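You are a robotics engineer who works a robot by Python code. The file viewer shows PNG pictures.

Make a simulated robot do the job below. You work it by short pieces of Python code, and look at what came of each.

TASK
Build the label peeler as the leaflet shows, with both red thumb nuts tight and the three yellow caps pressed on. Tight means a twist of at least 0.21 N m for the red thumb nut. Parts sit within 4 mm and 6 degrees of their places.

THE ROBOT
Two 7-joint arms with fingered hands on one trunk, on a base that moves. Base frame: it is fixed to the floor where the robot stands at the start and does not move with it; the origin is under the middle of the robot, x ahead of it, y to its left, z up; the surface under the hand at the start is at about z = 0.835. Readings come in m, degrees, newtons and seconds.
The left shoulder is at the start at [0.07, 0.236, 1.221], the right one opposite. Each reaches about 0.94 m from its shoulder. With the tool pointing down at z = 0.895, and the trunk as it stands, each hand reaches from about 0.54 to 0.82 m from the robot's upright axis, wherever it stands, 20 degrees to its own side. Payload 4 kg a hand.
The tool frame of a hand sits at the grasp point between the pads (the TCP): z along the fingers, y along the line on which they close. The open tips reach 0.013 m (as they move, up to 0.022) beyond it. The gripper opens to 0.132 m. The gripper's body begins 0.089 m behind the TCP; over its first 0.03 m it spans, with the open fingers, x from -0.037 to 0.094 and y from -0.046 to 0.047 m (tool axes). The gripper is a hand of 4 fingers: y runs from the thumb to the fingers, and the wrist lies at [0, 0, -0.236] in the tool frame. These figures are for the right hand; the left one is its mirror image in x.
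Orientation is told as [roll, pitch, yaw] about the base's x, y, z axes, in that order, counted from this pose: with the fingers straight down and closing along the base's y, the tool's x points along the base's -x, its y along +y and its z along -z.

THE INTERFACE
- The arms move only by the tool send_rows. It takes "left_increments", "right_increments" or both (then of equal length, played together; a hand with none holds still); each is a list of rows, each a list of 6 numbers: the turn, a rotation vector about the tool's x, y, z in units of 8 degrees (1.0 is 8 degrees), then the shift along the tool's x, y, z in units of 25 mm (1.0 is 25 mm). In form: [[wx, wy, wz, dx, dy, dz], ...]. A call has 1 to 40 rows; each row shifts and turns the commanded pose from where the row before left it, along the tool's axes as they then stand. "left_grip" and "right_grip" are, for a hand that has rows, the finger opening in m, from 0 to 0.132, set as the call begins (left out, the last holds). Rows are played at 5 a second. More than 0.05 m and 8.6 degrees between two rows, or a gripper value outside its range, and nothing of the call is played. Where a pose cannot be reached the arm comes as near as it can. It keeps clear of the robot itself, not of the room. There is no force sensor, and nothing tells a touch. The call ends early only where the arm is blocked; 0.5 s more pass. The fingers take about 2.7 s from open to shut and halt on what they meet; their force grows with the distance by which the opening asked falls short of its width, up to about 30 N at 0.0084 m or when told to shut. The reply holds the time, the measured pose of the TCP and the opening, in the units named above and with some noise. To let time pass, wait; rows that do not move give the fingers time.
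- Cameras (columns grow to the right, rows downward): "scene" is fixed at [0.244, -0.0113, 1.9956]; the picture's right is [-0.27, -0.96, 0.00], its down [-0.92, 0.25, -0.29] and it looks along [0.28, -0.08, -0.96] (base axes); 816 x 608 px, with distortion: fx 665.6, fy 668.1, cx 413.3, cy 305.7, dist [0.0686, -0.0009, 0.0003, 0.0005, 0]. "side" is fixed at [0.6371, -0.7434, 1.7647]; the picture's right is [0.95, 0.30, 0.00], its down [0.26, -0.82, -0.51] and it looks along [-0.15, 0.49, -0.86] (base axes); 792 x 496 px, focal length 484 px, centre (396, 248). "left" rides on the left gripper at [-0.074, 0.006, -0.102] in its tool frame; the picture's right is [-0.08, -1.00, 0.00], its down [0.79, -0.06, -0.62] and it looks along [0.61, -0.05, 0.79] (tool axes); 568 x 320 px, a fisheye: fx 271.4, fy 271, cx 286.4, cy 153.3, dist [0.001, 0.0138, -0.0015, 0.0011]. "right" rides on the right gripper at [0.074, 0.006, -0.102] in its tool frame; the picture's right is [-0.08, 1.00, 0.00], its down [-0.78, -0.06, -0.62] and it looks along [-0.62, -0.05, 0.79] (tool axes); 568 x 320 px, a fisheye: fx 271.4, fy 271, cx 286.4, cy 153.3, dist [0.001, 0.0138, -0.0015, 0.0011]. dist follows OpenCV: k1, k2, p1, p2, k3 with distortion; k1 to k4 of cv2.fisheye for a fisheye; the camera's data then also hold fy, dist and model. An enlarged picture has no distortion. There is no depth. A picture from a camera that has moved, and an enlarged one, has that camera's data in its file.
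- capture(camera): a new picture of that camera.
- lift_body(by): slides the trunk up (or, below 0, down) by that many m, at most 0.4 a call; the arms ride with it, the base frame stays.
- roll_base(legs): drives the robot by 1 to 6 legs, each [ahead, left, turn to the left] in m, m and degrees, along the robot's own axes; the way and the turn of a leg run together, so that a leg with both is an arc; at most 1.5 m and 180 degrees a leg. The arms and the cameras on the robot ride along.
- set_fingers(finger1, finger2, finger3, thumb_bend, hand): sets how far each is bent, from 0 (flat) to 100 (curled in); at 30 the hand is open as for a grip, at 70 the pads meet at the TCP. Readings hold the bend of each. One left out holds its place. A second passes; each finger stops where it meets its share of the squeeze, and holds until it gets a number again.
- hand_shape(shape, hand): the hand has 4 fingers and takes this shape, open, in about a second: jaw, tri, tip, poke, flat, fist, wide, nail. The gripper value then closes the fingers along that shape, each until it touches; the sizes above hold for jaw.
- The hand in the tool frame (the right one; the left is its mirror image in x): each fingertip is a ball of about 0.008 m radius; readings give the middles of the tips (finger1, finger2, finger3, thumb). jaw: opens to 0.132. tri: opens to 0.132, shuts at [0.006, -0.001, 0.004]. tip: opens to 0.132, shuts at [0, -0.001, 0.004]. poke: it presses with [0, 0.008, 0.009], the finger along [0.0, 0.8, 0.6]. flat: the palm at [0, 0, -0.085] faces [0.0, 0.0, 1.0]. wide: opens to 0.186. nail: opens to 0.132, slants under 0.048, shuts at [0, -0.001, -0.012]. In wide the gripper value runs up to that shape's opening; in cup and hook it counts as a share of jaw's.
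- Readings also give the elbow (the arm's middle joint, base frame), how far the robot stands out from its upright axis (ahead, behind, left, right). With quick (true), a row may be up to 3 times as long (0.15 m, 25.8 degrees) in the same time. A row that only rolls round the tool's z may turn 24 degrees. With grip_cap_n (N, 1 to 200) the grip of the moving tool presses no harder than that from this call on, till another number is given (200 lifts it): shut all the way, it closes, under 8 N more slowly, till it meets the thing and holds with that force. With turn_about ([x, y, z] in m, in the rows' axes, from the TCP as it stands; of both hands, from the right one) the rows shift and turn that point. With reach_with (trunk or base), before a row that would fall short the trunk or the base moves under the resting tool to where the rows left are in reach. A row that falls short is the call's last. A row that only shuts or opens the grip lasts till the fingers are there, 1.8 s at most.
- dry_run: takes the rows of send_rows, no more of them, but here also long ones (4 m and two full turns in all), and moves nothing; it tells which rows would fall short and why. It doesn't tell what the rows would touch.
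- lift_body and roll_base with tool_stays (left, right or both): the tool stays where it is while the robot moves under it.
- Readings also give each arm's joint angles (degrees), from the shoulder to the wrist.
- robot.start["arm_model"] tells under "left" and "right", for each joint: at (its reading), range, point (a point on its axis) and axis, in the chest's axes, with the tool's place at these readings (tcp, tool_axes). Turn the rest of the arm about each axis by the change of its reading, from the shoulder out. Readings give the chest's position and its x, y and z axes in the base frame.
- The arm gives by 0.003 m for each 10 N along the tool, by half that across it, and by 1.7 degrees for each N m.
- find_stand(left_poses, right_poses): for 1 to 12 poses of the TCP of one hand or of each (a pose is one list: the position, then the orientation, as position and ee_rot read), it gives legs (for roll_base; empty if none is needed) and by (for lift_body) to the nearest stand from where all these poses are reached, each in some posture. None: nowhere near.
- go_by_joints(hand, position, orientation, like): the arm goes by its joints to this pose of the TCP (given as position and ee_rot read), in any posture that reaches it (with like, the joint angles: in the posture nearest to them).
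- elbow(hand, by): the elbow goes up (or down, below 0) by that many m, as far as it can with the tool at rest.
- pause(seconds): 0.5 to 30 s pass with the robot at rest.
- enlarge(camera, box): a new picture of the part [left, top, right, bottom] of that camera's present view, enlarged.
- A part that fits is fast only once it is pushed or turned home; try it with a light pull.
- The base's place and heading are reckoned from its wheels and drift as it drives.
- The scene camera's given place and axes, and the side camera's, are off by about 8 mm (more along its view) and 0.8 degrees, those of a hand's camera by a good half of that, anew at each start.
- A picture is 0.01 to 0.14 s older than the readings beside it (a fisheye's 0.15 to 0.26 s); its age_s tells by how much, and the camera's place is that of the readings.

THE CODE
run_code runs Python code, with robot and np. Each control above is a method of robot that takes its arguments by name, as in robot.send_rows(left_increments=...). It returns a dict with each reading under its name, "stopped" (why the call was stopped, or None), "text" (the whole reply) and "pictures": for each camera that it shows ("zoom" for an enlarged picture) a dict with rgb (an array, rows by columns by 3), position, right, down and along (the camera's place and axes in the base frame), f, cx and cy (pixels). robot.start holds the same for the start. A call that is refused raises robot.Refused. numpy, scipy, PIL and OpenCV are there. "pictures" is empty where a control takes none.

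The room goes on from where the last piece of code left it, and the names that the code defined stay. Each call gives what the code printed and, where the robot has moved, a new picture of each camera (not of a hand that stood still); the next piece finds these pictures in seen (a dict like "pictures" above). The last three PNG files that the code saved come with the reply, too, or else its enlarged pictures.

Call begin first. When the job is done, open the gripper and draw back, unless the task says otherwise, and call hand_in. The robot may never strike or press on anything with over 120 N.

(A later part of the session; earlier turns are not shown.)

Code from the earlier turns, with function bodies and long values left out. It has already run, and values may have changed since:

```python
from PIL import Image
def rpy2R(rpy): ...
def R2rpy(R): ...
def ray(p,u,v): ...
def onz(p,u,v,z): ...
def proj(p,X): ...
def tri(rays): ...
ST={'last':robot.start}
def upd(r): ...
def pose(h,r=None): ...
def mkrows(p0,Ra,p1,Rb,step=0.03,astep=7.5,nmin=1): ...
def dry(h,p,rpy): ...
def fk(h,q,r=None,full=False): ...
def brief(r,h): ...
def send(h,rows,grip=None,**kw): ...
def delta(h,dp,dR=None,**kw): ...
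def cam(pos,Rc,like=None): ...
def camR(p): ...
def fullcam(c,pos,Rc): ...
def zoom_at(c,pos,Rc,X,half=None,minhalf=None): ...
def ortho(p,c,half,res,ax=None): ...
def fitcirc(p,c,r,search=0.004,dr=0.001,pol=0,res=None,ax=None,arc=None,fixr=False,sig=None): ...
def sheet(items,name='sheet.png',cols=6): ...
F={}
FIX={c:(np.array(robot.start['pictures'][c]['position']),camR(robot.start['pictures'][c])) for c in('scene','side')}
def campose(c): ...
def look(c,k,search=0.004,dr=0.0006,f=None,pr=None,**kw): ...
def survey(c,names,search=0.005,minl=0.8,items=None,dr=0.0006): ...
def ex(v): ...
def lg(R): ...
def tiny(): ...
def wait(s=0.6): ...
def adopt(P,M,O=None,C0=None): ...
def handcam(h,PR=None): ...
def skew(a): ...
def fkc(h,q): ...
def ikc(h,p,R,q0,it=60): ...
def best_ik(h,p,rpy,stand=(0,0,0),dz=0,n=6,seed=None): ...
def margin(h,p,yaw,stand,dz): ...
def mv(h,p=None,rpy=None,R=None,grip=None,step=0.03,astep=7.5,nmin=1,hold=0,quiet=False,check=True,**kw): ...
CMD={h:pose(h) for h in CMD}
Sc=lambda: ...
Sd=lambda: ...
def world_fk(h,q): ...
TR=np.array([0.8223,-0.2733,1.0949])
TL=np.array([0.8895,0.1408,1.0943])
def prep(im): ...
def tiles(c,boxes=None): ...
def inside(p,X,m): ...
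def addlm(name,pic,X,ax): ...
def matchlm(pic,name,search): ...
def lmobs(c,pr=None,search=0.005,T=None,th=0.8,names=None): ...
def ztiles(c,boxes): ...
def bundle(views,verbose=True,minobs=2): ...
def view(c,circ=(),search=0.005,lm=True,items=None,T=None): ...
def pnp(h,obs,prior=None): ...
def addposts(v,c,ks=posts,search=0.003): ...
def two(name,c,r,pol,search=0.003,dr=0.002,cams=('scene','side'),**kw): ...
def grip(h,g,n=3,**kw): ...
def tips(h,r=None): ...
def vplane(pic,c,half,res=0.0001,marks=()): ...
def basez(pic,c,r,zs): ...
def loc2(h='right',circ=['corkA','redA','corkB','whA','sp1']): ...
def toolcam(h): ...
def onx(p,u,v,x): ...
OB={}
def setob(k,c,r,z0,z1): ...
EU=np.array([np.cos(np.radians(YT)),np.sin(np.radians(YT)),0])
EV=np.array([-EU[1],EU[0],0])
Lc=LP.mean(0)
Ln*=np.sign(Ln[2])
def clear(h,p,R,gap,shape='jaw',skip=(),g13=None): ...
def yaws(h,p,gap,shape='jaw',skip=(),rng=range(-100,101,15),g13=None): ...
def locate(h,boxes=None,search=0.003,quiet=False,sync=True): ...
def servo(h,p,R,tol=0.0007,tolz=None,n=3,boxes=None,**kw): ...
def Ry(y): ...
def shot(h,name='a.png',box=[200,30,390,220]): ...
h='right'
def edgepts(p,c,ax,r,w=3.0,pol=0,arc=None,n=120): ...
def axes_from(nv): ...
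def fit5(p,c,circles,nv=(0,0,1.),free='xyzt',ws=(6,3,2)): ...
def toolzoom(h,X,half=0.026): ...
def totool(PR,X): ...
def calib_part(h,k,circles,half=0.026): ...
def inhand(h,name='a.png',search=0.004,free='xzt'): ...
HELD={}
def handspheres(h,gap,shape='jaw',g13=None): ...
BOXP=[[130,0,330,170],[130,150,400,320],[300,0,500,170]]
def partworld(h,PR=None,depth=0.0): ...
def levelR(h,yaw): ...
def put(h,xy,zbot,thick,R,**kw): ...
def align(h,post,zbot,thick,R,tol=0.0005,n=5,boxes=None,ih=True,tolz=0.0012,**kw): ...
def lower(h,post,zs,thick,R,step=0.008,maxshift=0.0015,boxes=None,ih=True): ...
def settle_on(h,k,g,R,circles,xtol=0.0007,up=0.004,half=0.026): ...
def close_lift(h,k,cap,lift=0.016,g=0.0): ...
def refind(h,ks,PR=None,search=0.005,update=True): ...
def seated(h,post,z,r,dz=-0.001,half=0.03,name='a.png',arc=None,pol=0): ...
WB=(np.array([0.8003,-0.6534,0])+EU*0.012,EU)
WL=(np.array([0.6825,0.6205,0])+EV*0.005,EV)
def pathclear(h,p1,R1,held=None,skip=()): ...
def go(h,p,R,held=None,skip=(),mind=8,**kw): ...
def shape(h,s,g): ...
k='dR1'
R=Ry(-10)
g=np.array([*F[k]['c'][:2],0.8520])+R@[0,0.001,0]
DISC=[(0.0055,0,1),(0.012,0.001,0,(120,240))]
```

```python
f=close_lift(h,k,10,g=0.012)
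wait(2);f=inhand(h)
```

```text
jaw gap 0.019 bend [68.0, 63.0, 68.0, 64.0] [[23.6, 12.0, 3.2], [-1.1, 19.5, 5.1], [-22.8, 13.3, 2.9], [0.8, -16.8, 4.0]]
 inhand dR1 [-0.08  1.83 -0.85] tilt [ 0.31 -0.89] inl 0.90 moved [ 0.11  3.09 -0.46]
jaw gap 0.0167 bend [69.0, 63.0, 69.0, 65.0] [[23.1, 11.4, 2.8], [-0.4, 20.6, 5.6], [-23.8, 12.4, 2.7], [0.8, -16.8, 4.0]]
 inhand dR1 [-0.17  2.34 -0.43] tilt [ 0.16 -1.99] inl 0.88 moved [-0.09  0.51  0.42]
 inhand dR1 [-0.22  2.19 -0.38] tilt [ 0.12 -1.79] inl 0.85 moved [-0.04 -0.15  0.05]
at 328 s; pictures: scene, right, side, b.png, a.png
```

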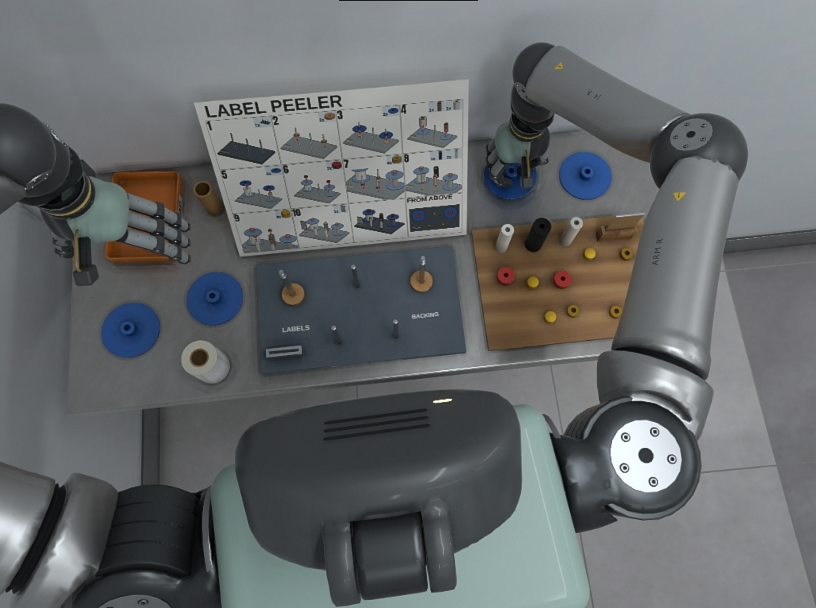

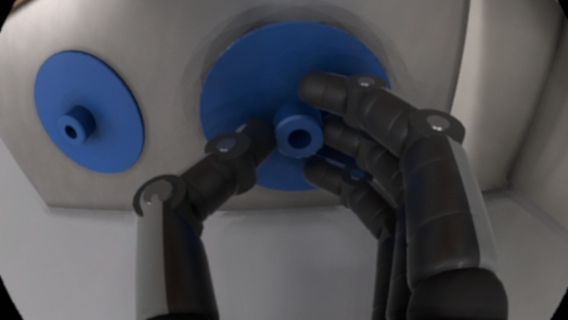

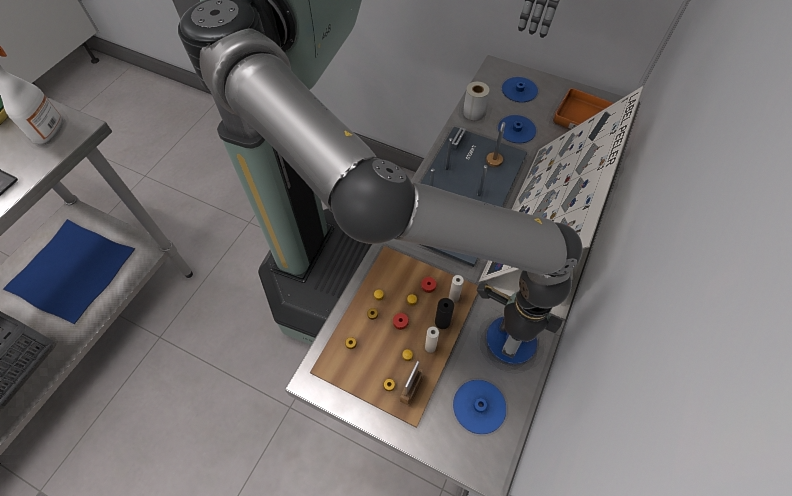

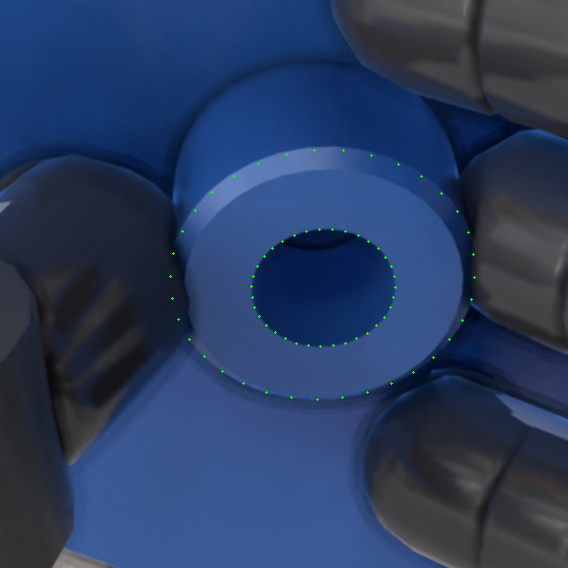

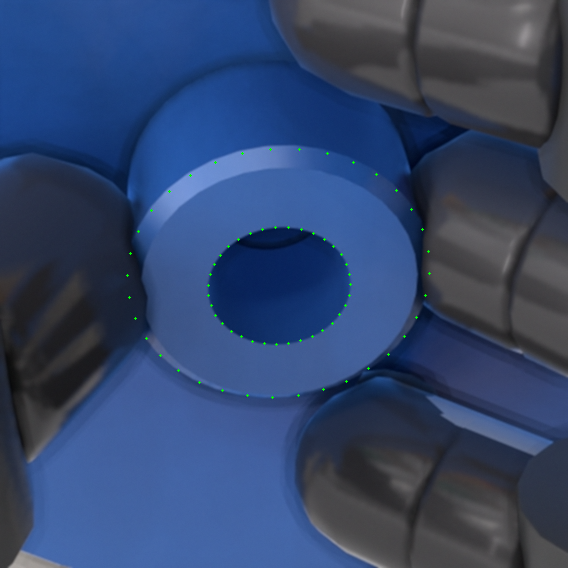

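```python
del OB['dR1'];HD=(0.05,0.018,0)
go(h,CMD[h][0]+[-0.01,0,0.14],R,HD,step=0.02)
go(h,[0.64,-0.33,1.03],R,HD,step=0.02)
R=levelR(h,-10)
go(h,put(h,F['PR']['c'],1.01,0.018,R),R,HD,step=0.02)
align(h,'PR',0.995,0.018,R,n=1);R=levelR(h,-10)
if align(h,'PR',0.9825,0.018,R,step=0.01):
    ok=lower(h,'PR',[0.966,0.948],0.018,R)
```

```text
go right [0.7482, -0.3592, 1.0075] [0.0, 0.2, -9.8] gap 0.0165 q [107, 40, -120, 80, -74, 16, 45] elb [0.4838, -0.4548, 1.3857] clear (17.9, 'backwall')
go right [0.6405, -0.3307, 1.0317] [0.0, 0.0, -10.2] gap 0.0165 q [117, 52, -121, 110, -76, 12, 62] elb [0.418, -0.5066, 1.4045] clear (30.0, 'backwall')
go right [0.5991, -0.144, 1.0262] [1.9, 0.0, -9.8] gap 0.0165 q [110, 32, -111, 121, -71, 10, 93] elb [0.5047, -0.4115, 1.4182] clear (np.float64(30.0), 'held-PR')
 loc right 11 [ 0.6002 -0.1404  1.0128] [  1.71  -0.43 -10.29] -cmd [1.1 1.2 0.2] -meas [-1.  -0.8  0.8] sd [0.15 0.11 0.15]
 inhand dR1 [-1.56  1.36  1.31] tilt [-0.63 -2.09] inl 0.73 moved [-1.34 -0.82  1.68]
  err [ 2.64  0.04 -1.47]
 loc right 14 [ 0.5969 -0.1412  1.0022] [ 2.02  0.73 -9.77] -cmd [-1.  -0.5  0.5] -meas [-0.1  0.1  0.6] sd [0.11 0.08 0.09]
 inhand dR1 [-0.91  1.43  0.34] tilt [ 0.04 -1.94] inl 0.73 moved [ 0.65  0.07 -0.97]
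  err [-1.85 -0.33  1.43]
  err [ 0.28 -0.22 -0.27]
 loc right 12 [ 0.5974 -0.1418  0.9839] [ 2.01  0.76 -9.79] -cmd [-1.2 -0.9 -0.4] -meas [-0.5 -0.8  0.3] sd [0.13 0.08 0.14]
 inhand dR1 [-1.16  1.41  0.71] tilt [-0.26 -2.  ] inl 0.73 moved [-0.24 -0.03  0.37]
  at 0.966 err [-0.97 -0.97 -0.73] gap 0.0165
 loc right 7 [ 0.5994 -0.1403  0.9668] [  2.36   0.28 -10.26] -cmd [1.1 0.6 0.1] -meas [ 1.4  1.5 -0. ] sd [0.17 0.2  0.24]
 inhand dR1 [-1.99  0.48  1.96] tilt [-1.01 -1.6 ] inl 0.51 moved [-0.83 -0.93  1.25]
  at 0.948 err [ 2.14 -0.3  -1.14] gap 0.017
at 342 s; pictures: scene, right, side, a.png
```

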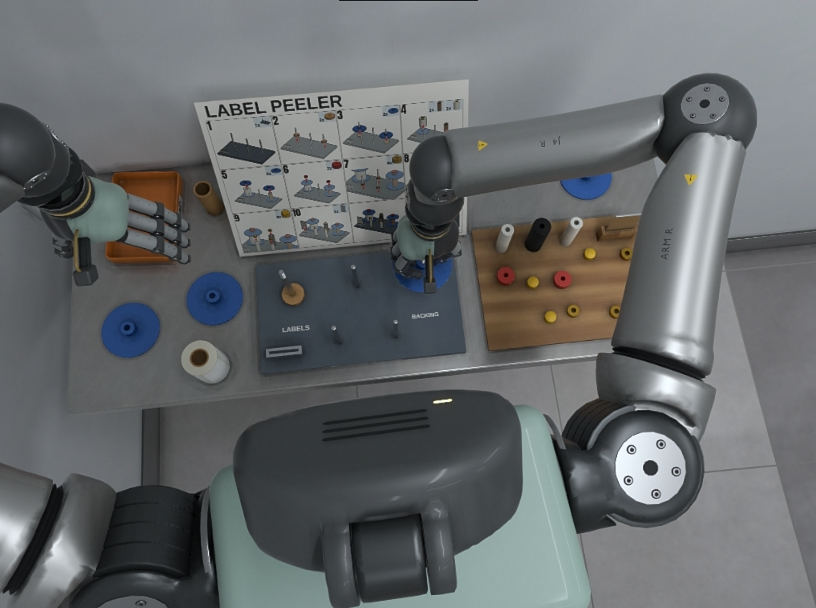

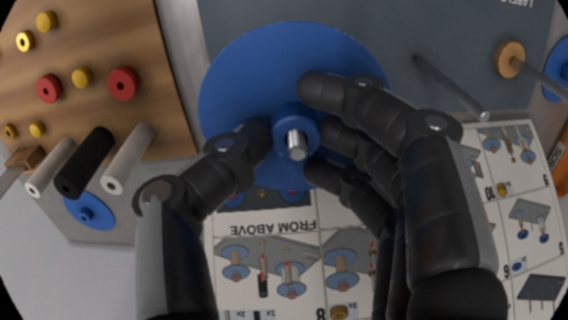

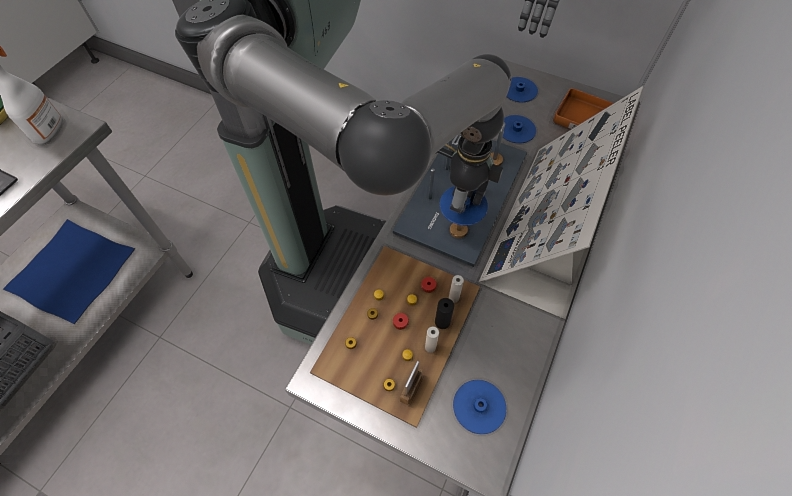

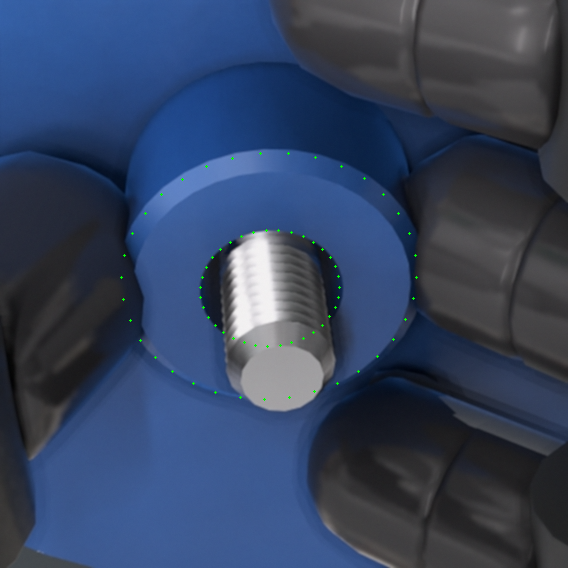

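```python
_inhand=inhand
def inhand(h,name='a.png',search=0.004,free=None):
    return _inhand(h,name,search,free or HELD[h].get('free','xzt'))
HELD[h]['c']=totool(ST[h],[*F['PR']['c'][:2],ST[h][0][2]+0.0002]);print(HELD[h]['c'])
ok=lower(h,'PR',[0.925,0.903,0.884],0.018,R,ih=False)
grip(h,0.04,4);wait()
mv(h,[*CMD[h][0][:2],1.02],step=0.015);wait()
PR=locate(h,BOXP)
seated(h,'PR',0.8787,0.012,half=0.02,name='b.png');seated(h,'PR',0.863,0.050,dz=-0.0005,half=0.065)
setob('dR1',F['PR']['c'],0.05,0.85,0.864)
```

```text
[-0.0001  0.0007 -0.0002]
 loc right 7 [ 0.5993 -0.1401  0.9429] [  1.96   0.74 -10.36] -cmd [-0.   0.3  0.1] -meas [ 0.5 -0.7 -0.2] sd [0.16 0.18 0.23]
  at 0.925 err [-0.06  0.26  0.13] gap 0.017
 loc right 4 [ 0.6001 -0.1403  0.9203] [ 2.    0.88 -9.83] -cmd [ 0.8  0.1 -0.5] -meas [-0.3 -0.2  0.9] sd [0.23 0.21 0.25]
  at 0.903 err [ 0.71  0.08 -0.54] gap 0.017
 loc right 2 [ 0.5997 -0.1401  0.9022] [ 2.38  0.41 -9.78] -cmd [0.4 0.3 0.4] -meas [-0.3  0.2 -0.3] sd [0.28 0.21 0.26]
  at 0.884 err [0.44 0.37 0.41] gap 0.0148
right t 352.0 p [0.599, -0.1385, 1.0202] rpy [2.5, 0.4, -9.7] gap 0.0408 q [108.9, 31.7, -110.5, 120.3, -70.5, 8.8, 93.2] elb [0.5069, -0.4139, 1.4127] 
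 loc right 16 [ 0.5993 -0.1387  1.0199] [ 2.41  0.42 -9.75] -cmd [-0.4  1.4 -0.1] -meas [ 0.1 -0.2  0.1] sd [0.13 0.09 0.1 ]
seated PR [ 0.02  0.65 -0.81] tilt [ 0.51 -0.17] inl 0.73
seated PR [ 0.14  0.59 -1.18] tilt [-0.36  0.16] inl 0.94
at 353 s; pictures: scene, right, side, b.png, a.png
```

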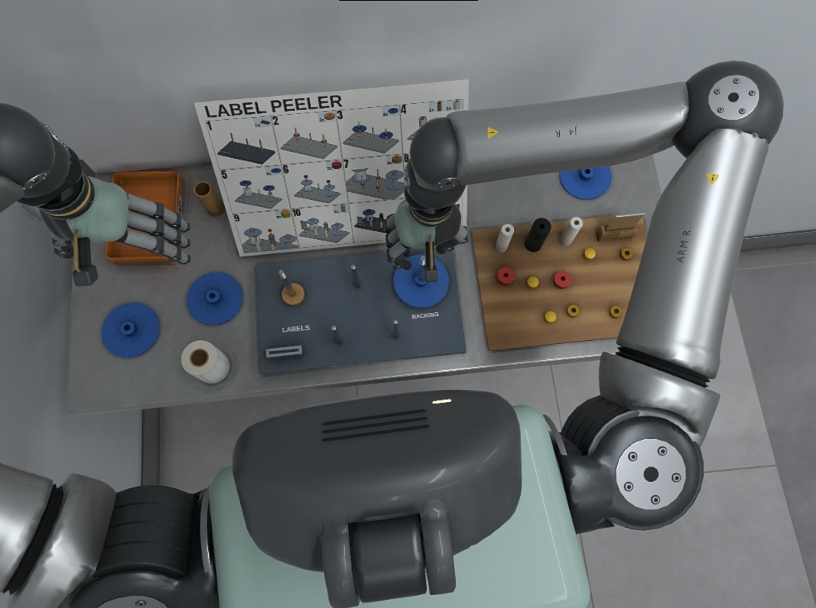

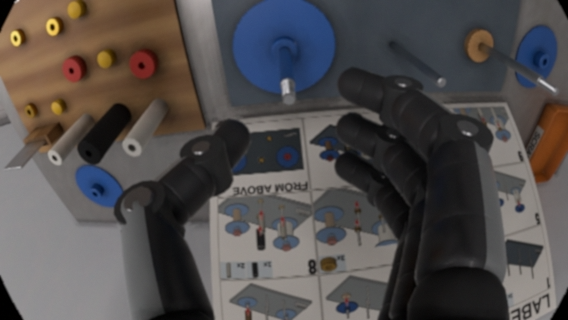

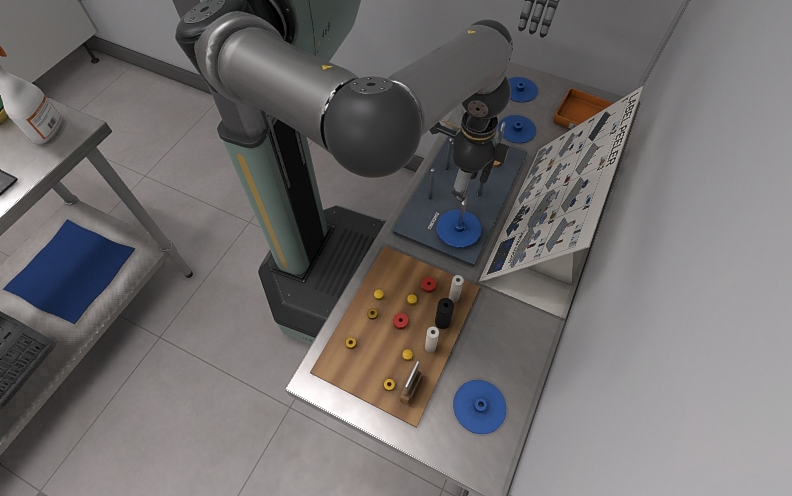

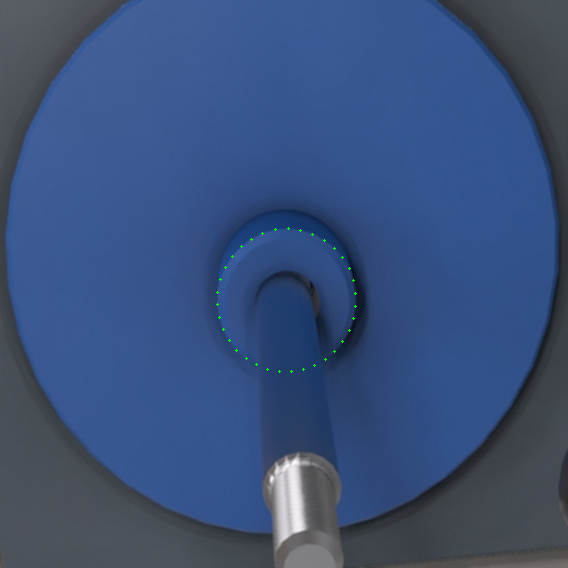

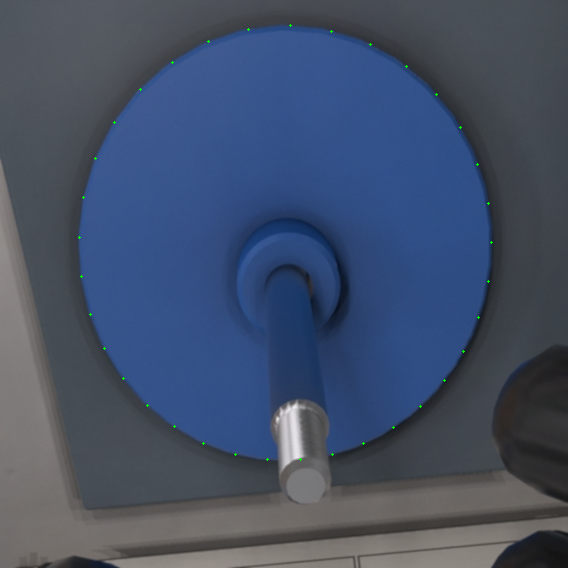

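```python
go('right',[0.60,-0.42,1.05],Ry(-10))
h='left';CMD[h]=pose(h);shape(h,'jaw',0.04)
k='dL1';R=Ry(180);g=np.array([*F[k]['c'][:2],0.8520])+R@[0,-0.001,0]
go(h,g+[0,0,0.13],R)
go(h,g+[0,0,0.035],R,skip=[k],step=0.02)
locate(h)
settle_on(h,k,g,R,DISC,up=0.004,half=0.02)
f=close_lift(h,k,10,g=0.012)
```

```text
go right [0.6004, -0.4186, 1.0516] [-0.2, 0.2, -10.0] gap 0.0408 q [126, 65, -127, 112, -81, 11, 49] elb [0.3468, -0.5506, 1.4026] clear (np.float64(30.5), 'PR')
go left [0.6733, 0.2286, 0.9821] [-0.1, -0.2, 179.9] gap 0.0402 q [114, 44, -128, 112, -65, 8, 68] elb [0.521, 0.4439, 1.4097] clear (np.float64(86.6), 'PL')
go left [0.6743, 0.2264, 0.8848] [-0.1, 0.1, -180.0] gap 0.0402 q [97, 44, -123, 105, -61, -3, 63] elb [0.5385, 0.4366, 1.3387] clear (np.float64(58.7), 'leaflet')
 loc left 4 [0.6728 0.2268 0.8859] [ -0.14   0.1  179.97] -cmd [-1.5  0.4  1.1] -meas [-1.5  0.4  1.1] sd [0.06 0.07 0.08]
 loc left 2 [0.6741 0.2288 0.856 ] [ -0.11   0.2  179.94] -cmd [ 0.9  1.  -0. ] -meas [-0.2 -0.  -0.7] sd [0.16 0.05 0.22]
 loc left 2 [0.6737 0.2279 0.8556] [  0.3   -0.1  179.96] -cmd [ 0.5  0.1 -0.4] -meas [-0.4  0.9  0.5] sd [0.16 0.05 0.22]
 loc left 2 [0.6733 0.2275 0.8524] [ -0.17  -0.01 179.96] -cmd [ 0.2 -0.3  0.4] -meas [-1.2  0.5  0.2] sd [0.18 0.05 0.24]
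before [-0.1   0.64 -0.6 ] [ 5.5727 12.0865] 0.9791666666666666
jaw gap 0.0402 bend [58.0, 58.0, 58.0, 58.0] [[-22.6, 28.3, 5.3], [-0.3, 27.9, 5.3], [22.6, 27.9, 5.2], [0.5, -29.9, 3.4]]
jaw gap 0.0186 bend [68.0, 63.0, 69.0, 65.0] [[-23.1, 11.5, 3.2], [0.2, 19.5, 5.5], [22.8, 11.1, 4.6], [0.0, -17.5, 1.5]]
 inhand dL1 [ 0.36  3.21 -0.77] tilt [ 0.45 -0.5 ] inl 1.00 moved [ 0.47  2.57 -0.16]
jaw gap 0.0173 bend [68.0, 63.0, 69.0, 65.0] [[-23.1, 11.5, 3.2], [0.2, 20.1, 6.2], [22.8, 11.1, 4.6], [0.0, -16.1, 2.8]]
 inhand dL1 [ 0.34  3.84 -0.18] tilt [ 0.38 -2.64] inl 1.00 moved [-0.03  0.63  0.59]
at 373 s; pictures: scene, right, left, side, b.png, a.png
```

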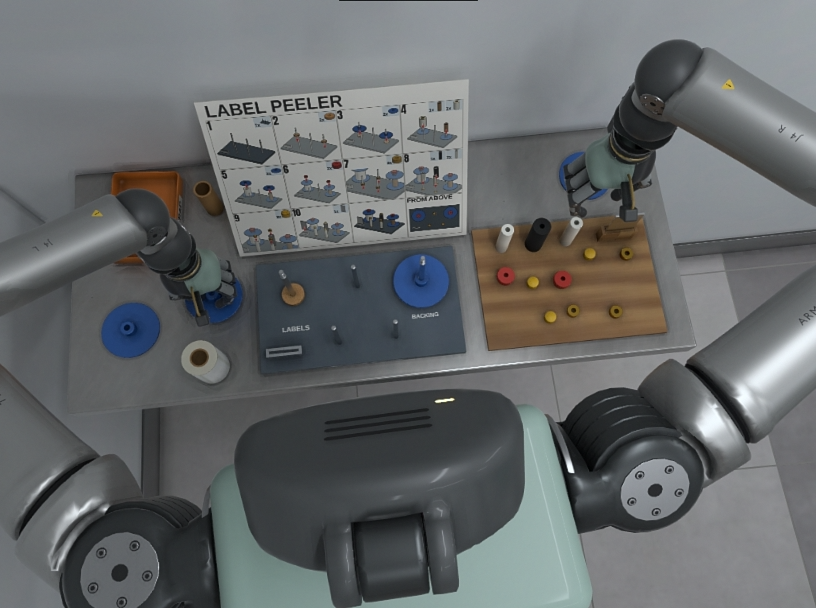

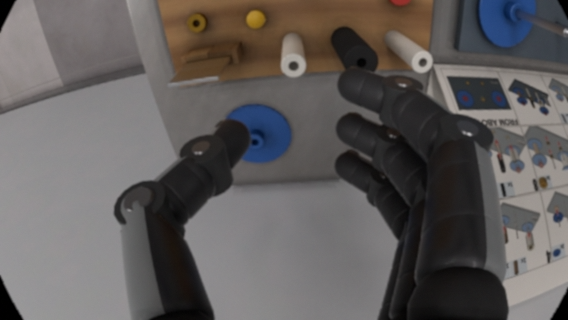

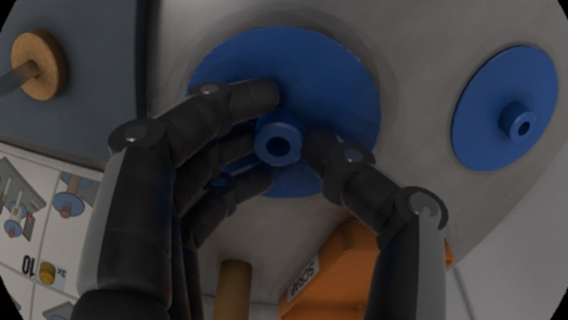

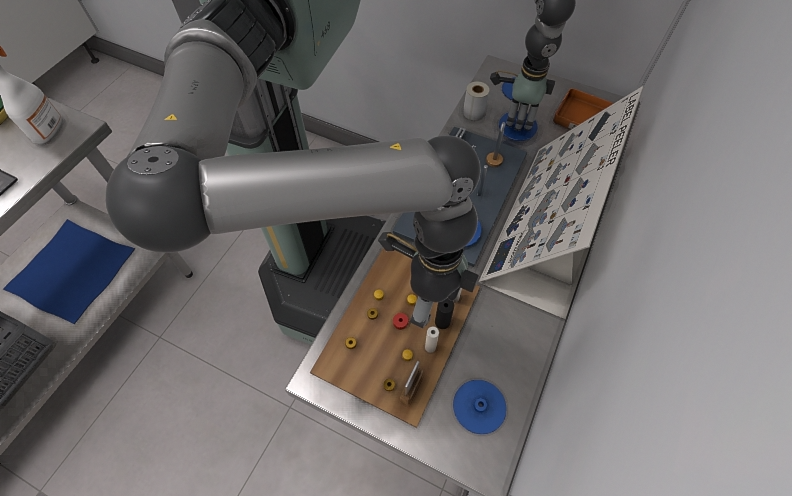

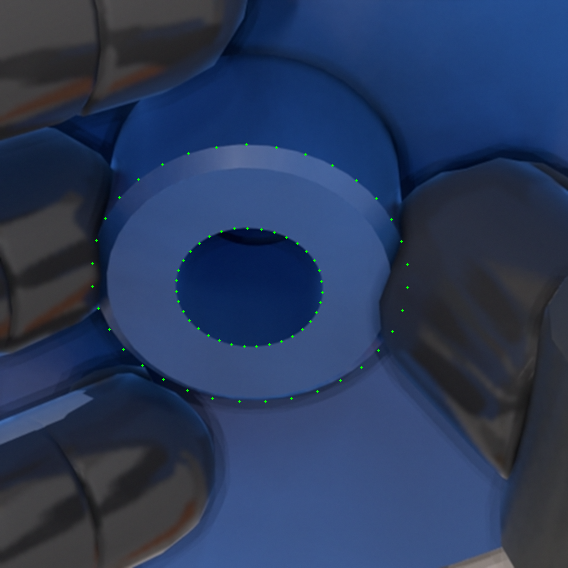

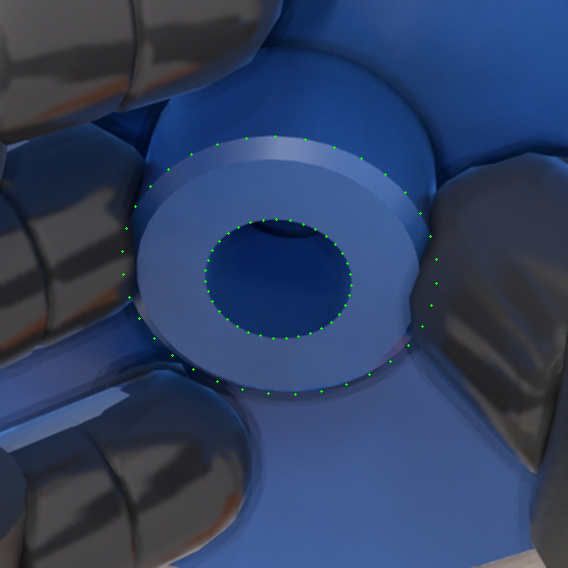

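```python
del OB['dL1'];HELD[h]['free']='xt'
BOXL=[[240,0,440,170],[170,150,440,320],[40,0,240,200]]
go(h,CMD[h][0]+[0,0,0.16],R,HD,step=0.02)
R=levelR(h,170)
go(h,put(h,F['PL']['c'],1.01,0.018,R),R,HD,step=0.02)
align(h,'PL',0.995,0.018,R,n=1,boxes=BOXL);R=levelR(h,170)
if align(h,'PL',0.9825,0.018,R,step=0.01,boxes=BOXL):
    ok=lower(h,'PL',[0.966],0.018,R,boxes=BOXL)
    ok=ok and lower(h,'PL',[0.948],0.018,R,boxes=BOXL,ih=False);shot(h,'b.png')
```

```text
go left [0.672, 0.2289, 1.0279] [-0.2, 0.0, 180.0] gap 0.0167 q [114, 47, -119, 113, -74, 11, 67] elb [0.5094, 0.4559, 1.4106] clear (24.4, 'held-leaflet')
go left [0.6369, 0.0891, 1.0286] [2.8, -0.4, 170.1] gap 0.0167 q [110, 31, -112, 116, -70, 12, 78] elb [0.5593, 0.3673, 1.4193] clear (np.float64(30.0), 'held-PL')
 loc left 17 [0.6373 0.0914 1.0122] [  2.77  -0.46 170.05] -cmd [ 0.6  0.2 -0.5] -meas [-0.6  1.4 -0.7] sd [0.14 0.07 0.1 ]
 inhand dL1 [ 0.52  3.12 -0.21] tilt [ 0.44 -1.32] inl 0.97 moved [ 0.18 -0.72 -0.03]
  err [ 0.78  0.39 -0.46]
 loc left 16 [0.6371 0.0912 1.0005] [  1.38  -0.44 170.03] -cmd [0.7 0.6 0.3] -meas [ 0.5 -0.3  0. ] sd [0.12 0.07 0.1 ]
 inhand dL1 [ 0.53  3.11 -0.21] tilt [ 0.53 -1.35] inl 0.97 moved [ 0.01 -0.01 -0.  ]
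  err [0.71 0.58 0.28]
  err [-0.29  0.03 -0.46]
 loc left 16 [0.6364 0.0903 0.9842] [  1.37  -0.44 170.03] -cmd [ 0.  -0.3  0.5] -meas [-0.9  0.4 -0.5] sd [0.11 0.06 0.1 ]
 inhand dL1 [ 0.54  3.12 -0.21] tilt [ 0.56 -1.3 ] inl 0.80 moved [0.   0.01 0.  ]
  at 0.966 err [ 0.06 -0.35  0.51] gap 0.0167
 loc left 13 [0.6366 0.0898 0.9648] [  0.81  -0.44 170.03] -cmd [ 0.2 -0.8 -0.9] -meas [0.5 0.1 1.3] sd [0.11 0.06 0.11]
  at 0.948 err [ 0.22 -0.65 -0.97] gap 0.0167
at 385 s; pictures: scene, left, side, a.png, b.png
```

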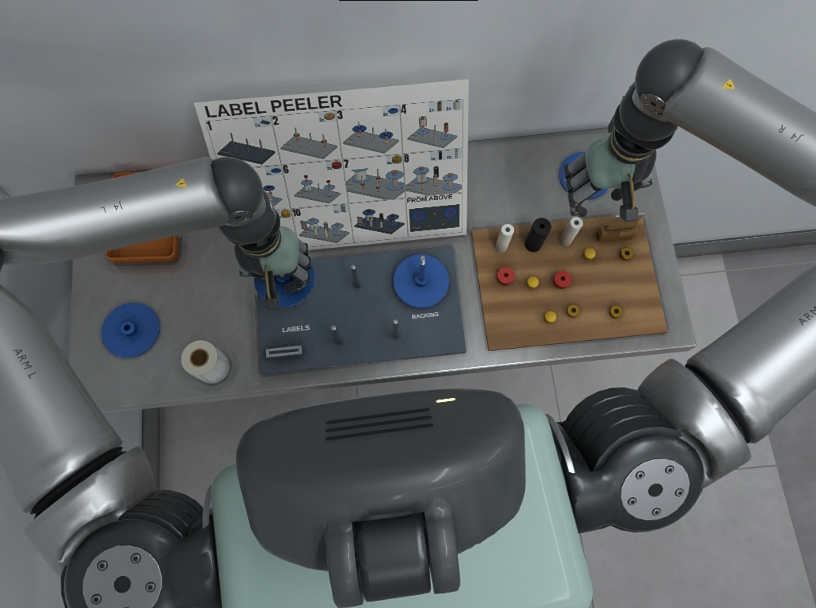

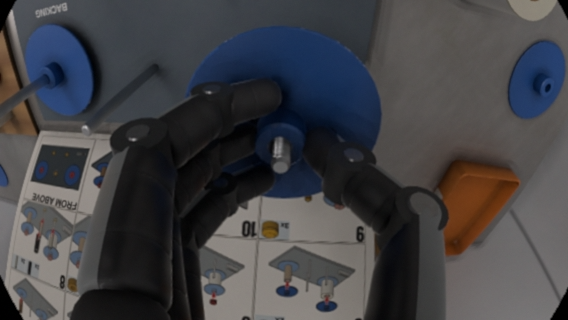

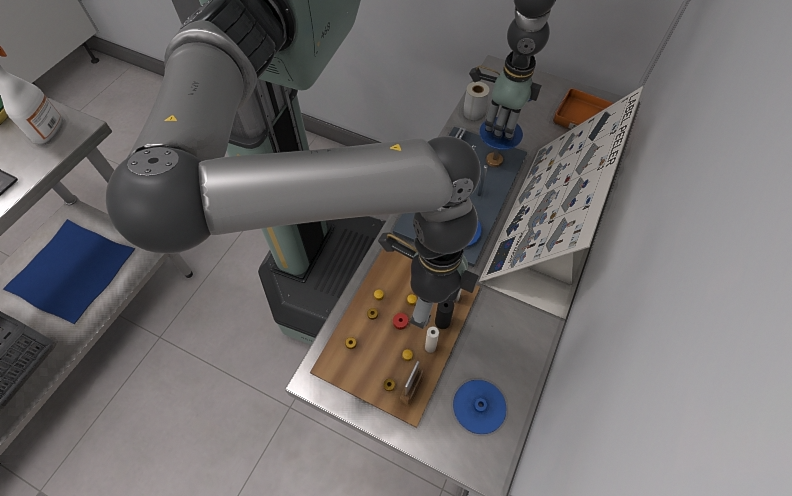

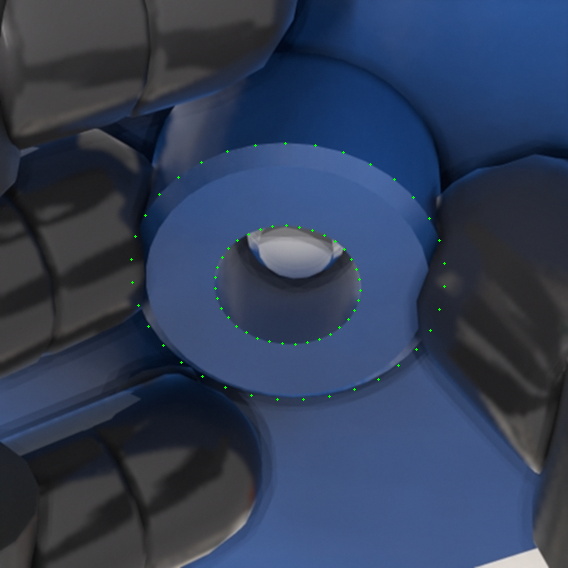

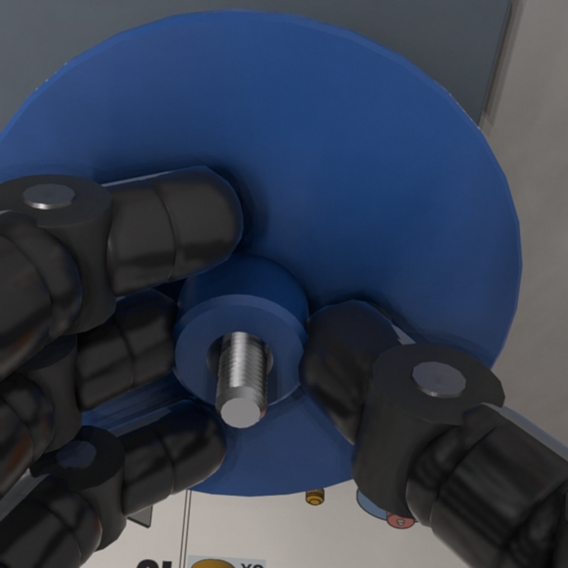

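```python
ok=lower(h,'PL',[0.925,0.903,0.884],0.018,R,ih=False,boxes=BOXL)
grip(h,0.04,4);wait()
mv(h,[*CMD[h][0][:2],1.02],step=0.015);wait()
PR=locate(h,BOXL)
seated(h,'PL',0.863,0.050,dz=-0.0005,half=0.065,name='b.png')
setob('dL1',F['PL']['c'],0.05,0.85,0.864)
k='roll';R=Ry(170);g=np.array([*F[k]['c'][:2],0.897])+R@[0,0.0,0]
yaws(h,g,0.08,'jaw',[k],rng=range(120,221,20))
grip(h,0.08,1)
go(h,g+[0,0,0.11],R)
go(h,g+[0,0,0.045],R,skip=[k],step=0.02)
locate(h);shot(h,box=[180,0,400,220])
```

```text
loc left 11 [0.637  0.0911 0.9425] [  1.26  -0.57 169.51] -cmd [ 0.6  0.5 -0.2] -meas [ 0.3  0.5 -0.7] sd [0.12 0.06 0.2 ]
  at 0.925 err [ 0.58  0.54 -0.2 ] gap 0.0167
 loc left 8 [0.6367 0.0912 0.9209] [  1.78  -0.13 170.04] -cmd [0.3 0.6 0.2] -meas [ 0.5  0.1 -0.2] sd [0.16 0.1  0.22]
  at 0.903 err [0.39 0.47 0.22] gap 0.0167
 loc left 7 [0.6363 0.0914 0.9027] [  1.28  -0.11 170.02] -cmd [-0.   0.8  1. ] -meas [0.9 0.3 0.5] sd [0.08 0.06 0.18]
  at 0.884 err [0.06 0.78 1.03] gap 0.0167
left t 394.7 p [0.637, 0.0895, 1.0187] rpy [1.2, -0.7, 170.0] gap 0.0404 q [109.8, 29.5, -112.6, 114.7, -70.4, 11.2, 77.8] elb [0.5633, 0.3592, 1.415] 
 loc left 19 [0.6377 0.0904 1.0178] [  1.12  -0.74 170.02] -cmd [ 1.3 -1.  -2.2] -meas [ 0.5  0.6 -0.3] sd [0.12 0.07 0.1 ]
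seated PL [-0.06 -0.01 -0.81] tilt [-0.18  0.16] inl 0.95
[(120, 103.0, 'dL2'), (140, 96.9, 'dL1'), (160, 84.9, 'dL1'), (180, 80.0, 'dL1'), (200, 83.4, 'dL1'), (220, 81.7, 'dL1')]
go left [0.5479, 0.2539, 1.01] [0.3, 0.2, 170.0] gap 0.0779 q [116, 61, -120, 139, -76, 3, 68] elb [0.4527, 0.5159, 1.3904] clear (np.float64(22.4), 'PL')
go left [0.5538, 0.2538, 0.9414] [-0.3, 0.1, 169.9] gap 0.0779 q [107, 59, -125, 134, -69, -8, 65] elb [0.4728, 0.5067, 1.3611] clear (np.float64(104.6), 'dL1')
 loc left 3 [0.5535 0.2537 0.9414] [ -0.24   0.09 169.87] -cmd [-0.3 -0.1  0. ] -meas [-0.3 -0.1  0. ] sd [0.57 0.59 0.54]
at 401 s; pictures: scene, left, side, b.png, a.png
```

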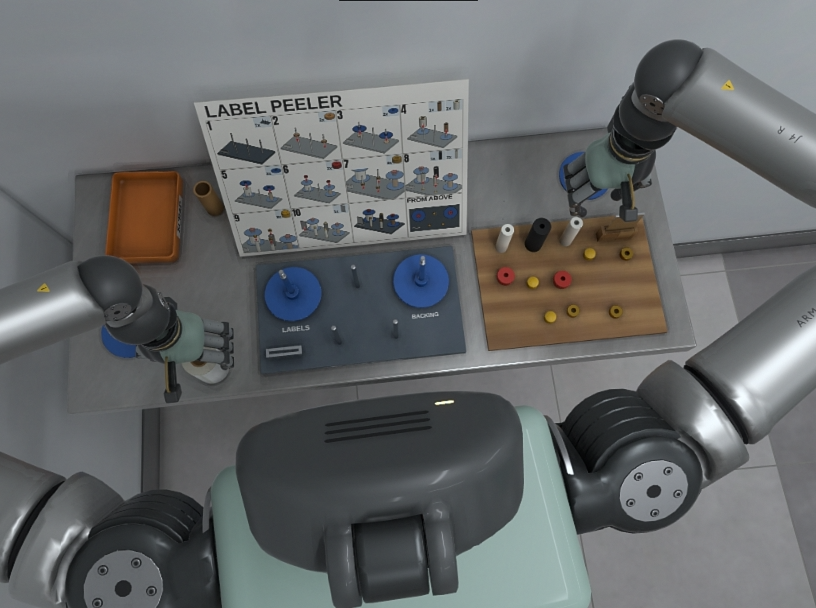

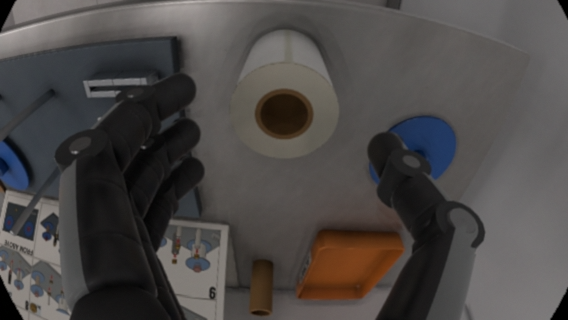

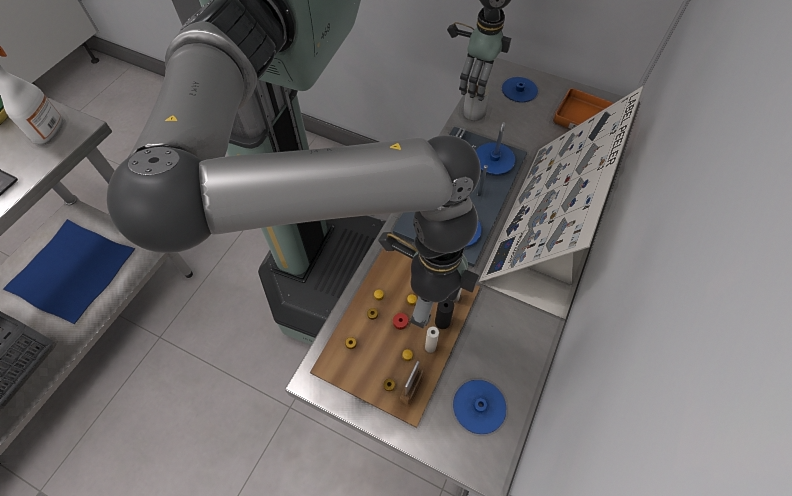

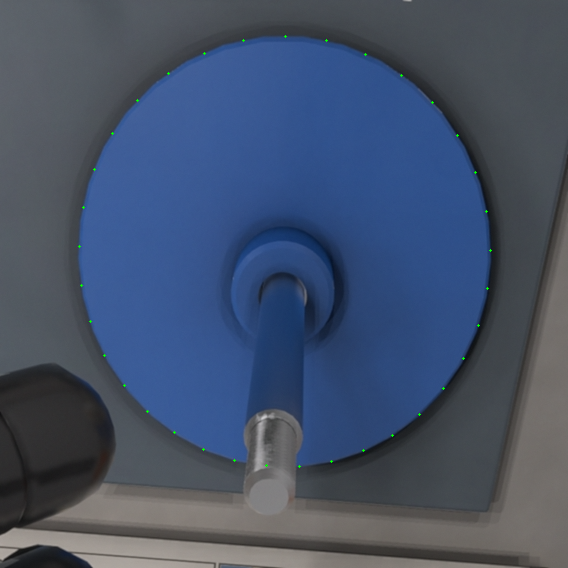

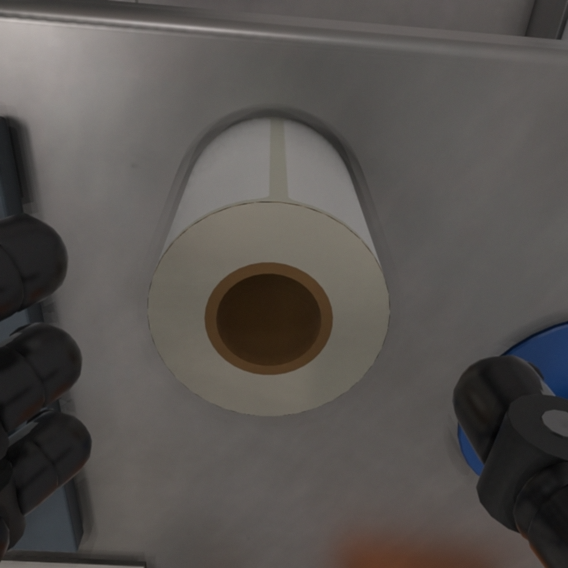

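```python
servo(h,g,R,step=0.012,n=2,tol=0.001)
ROLL=[(0.0125,0,1),(0.0155,0,1),(0.029,0,0),(0.029,0.080,0,(120,240))]
calib_part(h,k,ROLL,half=0.055);f=inhand(h,'c.png')
f=close_lift(h,k,12,g=0.035)
```

```text
loc left 0 [0.5481 0.2537 0.8961] [ -0.3  -0.1 170.6] -cmd [-2.7  0.5 -0.9] -meas [0. 0. 0.] sd [0.7 0.7 0.7]
 loc left 0 [0.5522 0.2526 0.8967] [  0.1  -0.1 170. ] -cmd [ 1.4 -0.6 -0.3] -meas [0. 0. 0.] sd [0.7 0.7 0.7]
before [ -1.18   0.08 -18.44] [12.5578 15.3372 28.8781 28.5532] 0.8895833333333333
 inhand roll [ -1.18   0.09 -18.41] tilt [ 0.1  -0.14] inl 0.90 moved [0.   0.01 0.03]
jaw gap 0.0481 bend [57.0, 53.0, 59.0, 55.0] [[-22.9, 28.3, 4.6], [0.3, 36.0, 5.5], [24.3, 27.4, 4.3], [0.3, -34.2, 2.4]]
 inhand roll [ -1.54   3.07 -18.76] tilt [ 0.19 -0.57] inl 0.91 moved [-0.37  2.98 -0.35]
jaw gap 0.0481 bend [57.0, 53.0, 59.0, 55.0] [[-22.9, 28.3, 4.6], [0.3, 36.0, 5.5], [22.8, 27.3, 5.2], [0.3, -34.2, 2.4]]
 inhand roll [ -1.45   3.15 -18.84] tilt [-0.62 -0.8 ] inl 0.92 moved [ 0.09  0.08 -0.08]
at 408 s; pictures: scene, left, side, c.png, b.png, a.png
```

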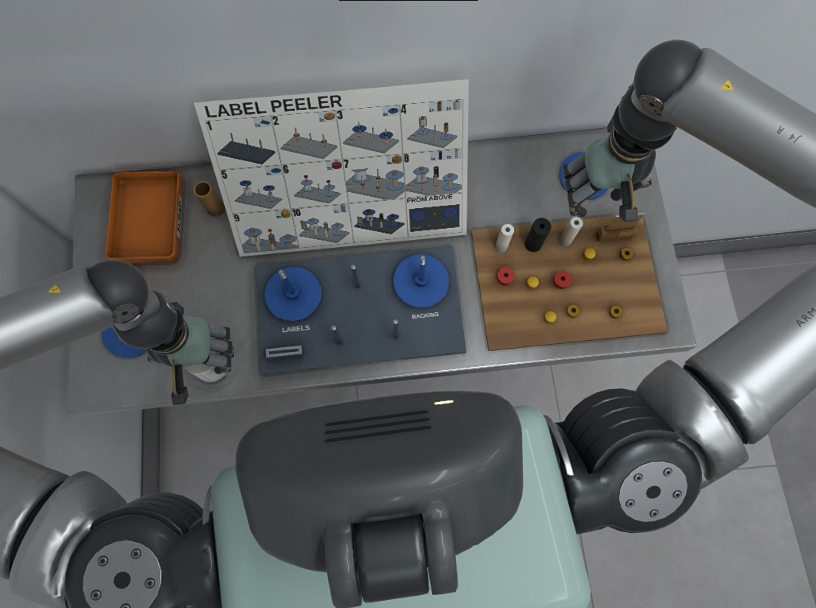

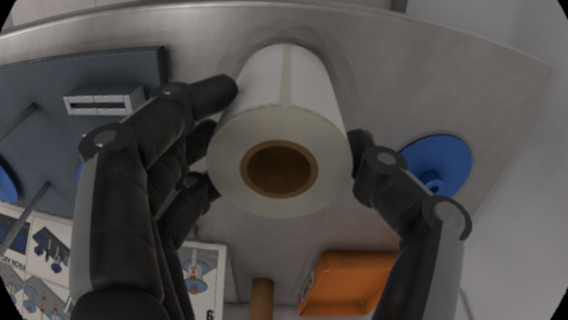

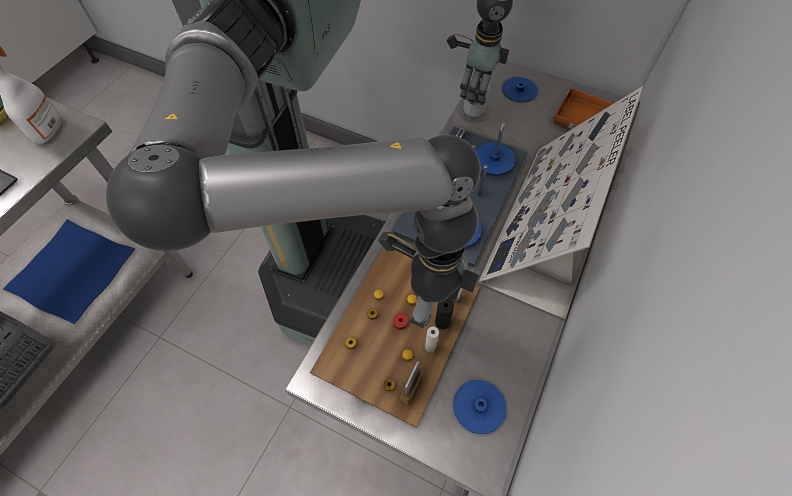

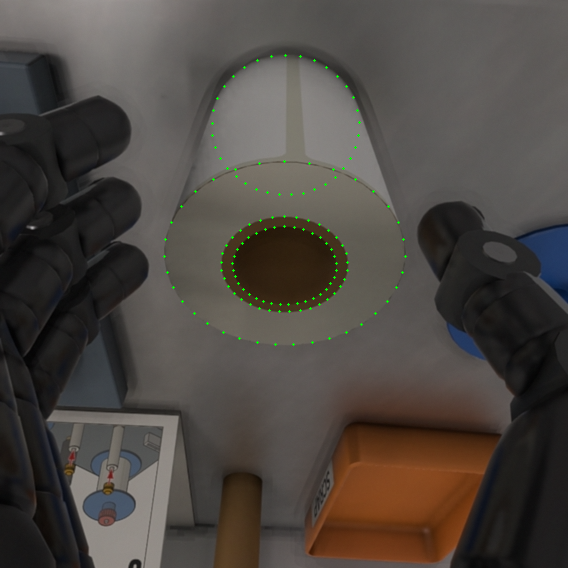

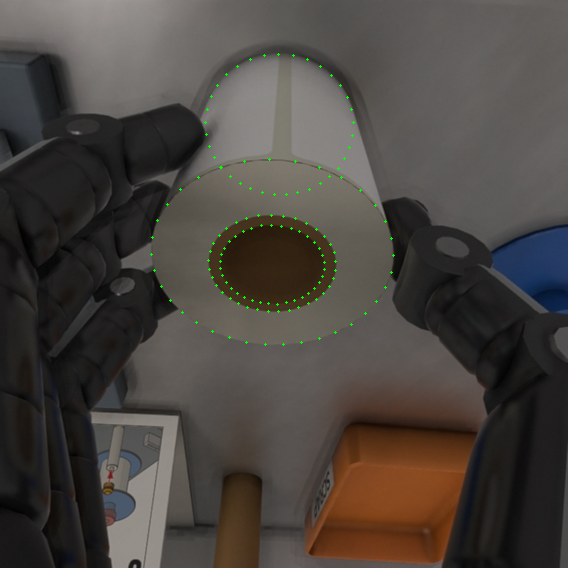

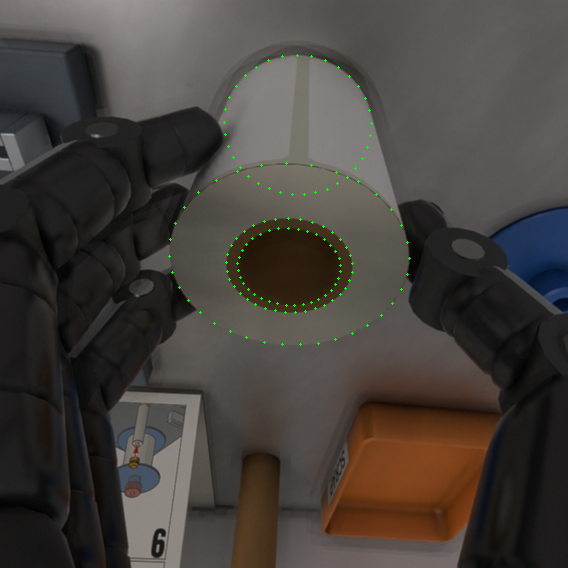

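```python
del OB['roll'];HD=(0.029,0.08,0)
go(h,CMD[h][0]+[0.02,0,0.16],R,HD,step=0.02)
R=levelR(h,170)
go(h,put(h,F['PL']['c'],1.005,0.08,R),R,HD,step=0.02)
align(h,'PL',0.99,0.08,R,n=1,boxes=BOXL);R=levelR(h,170)
lower(h,'PL',[0.94,0.90],0.08,R,boxes=BOXL,step=0.012);R=levelR(h,170)
print(align(h,'PL',0.8815,0.08,R,step=0.01,boxes=BOXL))
```

```text
go left [0.5718, 0.253, 1.0751] [0.1, -0.1, 170.0] gap 0.0477 q [129, 59, -122, 135, -78, 16, 67] elb [0.4403, 0.5054, 1.4361] clear (np.float64(97.1), 'dL1')
go left [0.6374, 0.0896, 1.0648] [1.0, 1.0, 169.6] gap 0.0477 q [118, 29, -114, 117, -69, 16, 80] elb [0.5537, 0.3621, 1.4563] clear (np.float64(25.0), 'held-PL')
 loc left 13 [0.6389 0.0902 1.051 ] [  0.8    0.34 170.06] -cmd [ 0.3  0.2 -0.2] -meas [0.3 0.9 0.5] sd [0.24 0.11 0.13]
 inhand roll [ -1.87   2.97 -18.59] tilt [ 0.48 -0.81] inl 0.96 moved [-0.43 -0.18  0.25]
  err [ 1.17  0.25 -0.39]
 loc left 13 [0.6384 0.0902 1.0021] [  0.6   -0.44 170.03] -cmd [-0.1  0.4  0.7] -meas [-0.4 -0.7 -0.5] sd [0.18 0.09 0.11]
 inhand roll [ -1.36   2.52 -18.63] tilt [-0.83 -0.45] inl 0.96 moved [ 0.52 -0.45 -0.04]
  at 0.94 err [-1.34  0.81  0.76] gap 0.0482
 loc left 10 [0.6415 0.0887 0.9599] [  0.6   -0.4  170.03] -cmd [ 1.6 -0.9 -1.4] -meas [0.3 0.  0.7] sd [0.16 0.08 0.12]
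 inhand roll [ -1.55   2.65 -18.57] tilt [-0.43 -0.53] inl 0.95 moved [-0.19  0.13  0.06]
  at 0.9 err [ 2.12 -0.79 -1.45] gap 0.0476
 loc left 10 [0.6383 0.0898 0.9425] [  0.6    0.41 170.08] -cmd [-0.2  0.2 -0.4] -meas [-0.3  0.2  0.5] sd [0.13 0.11 0.21]
 inhand roll [ -1.7    2.76 -18.51] tilt [-0.1  -0.62] inl 0.89 moved [-0.16  0.11  0.06]
  err [ 0.11  0.09 -0.49]
True
at 420 s; pictures: scene, left, side, a.png
```

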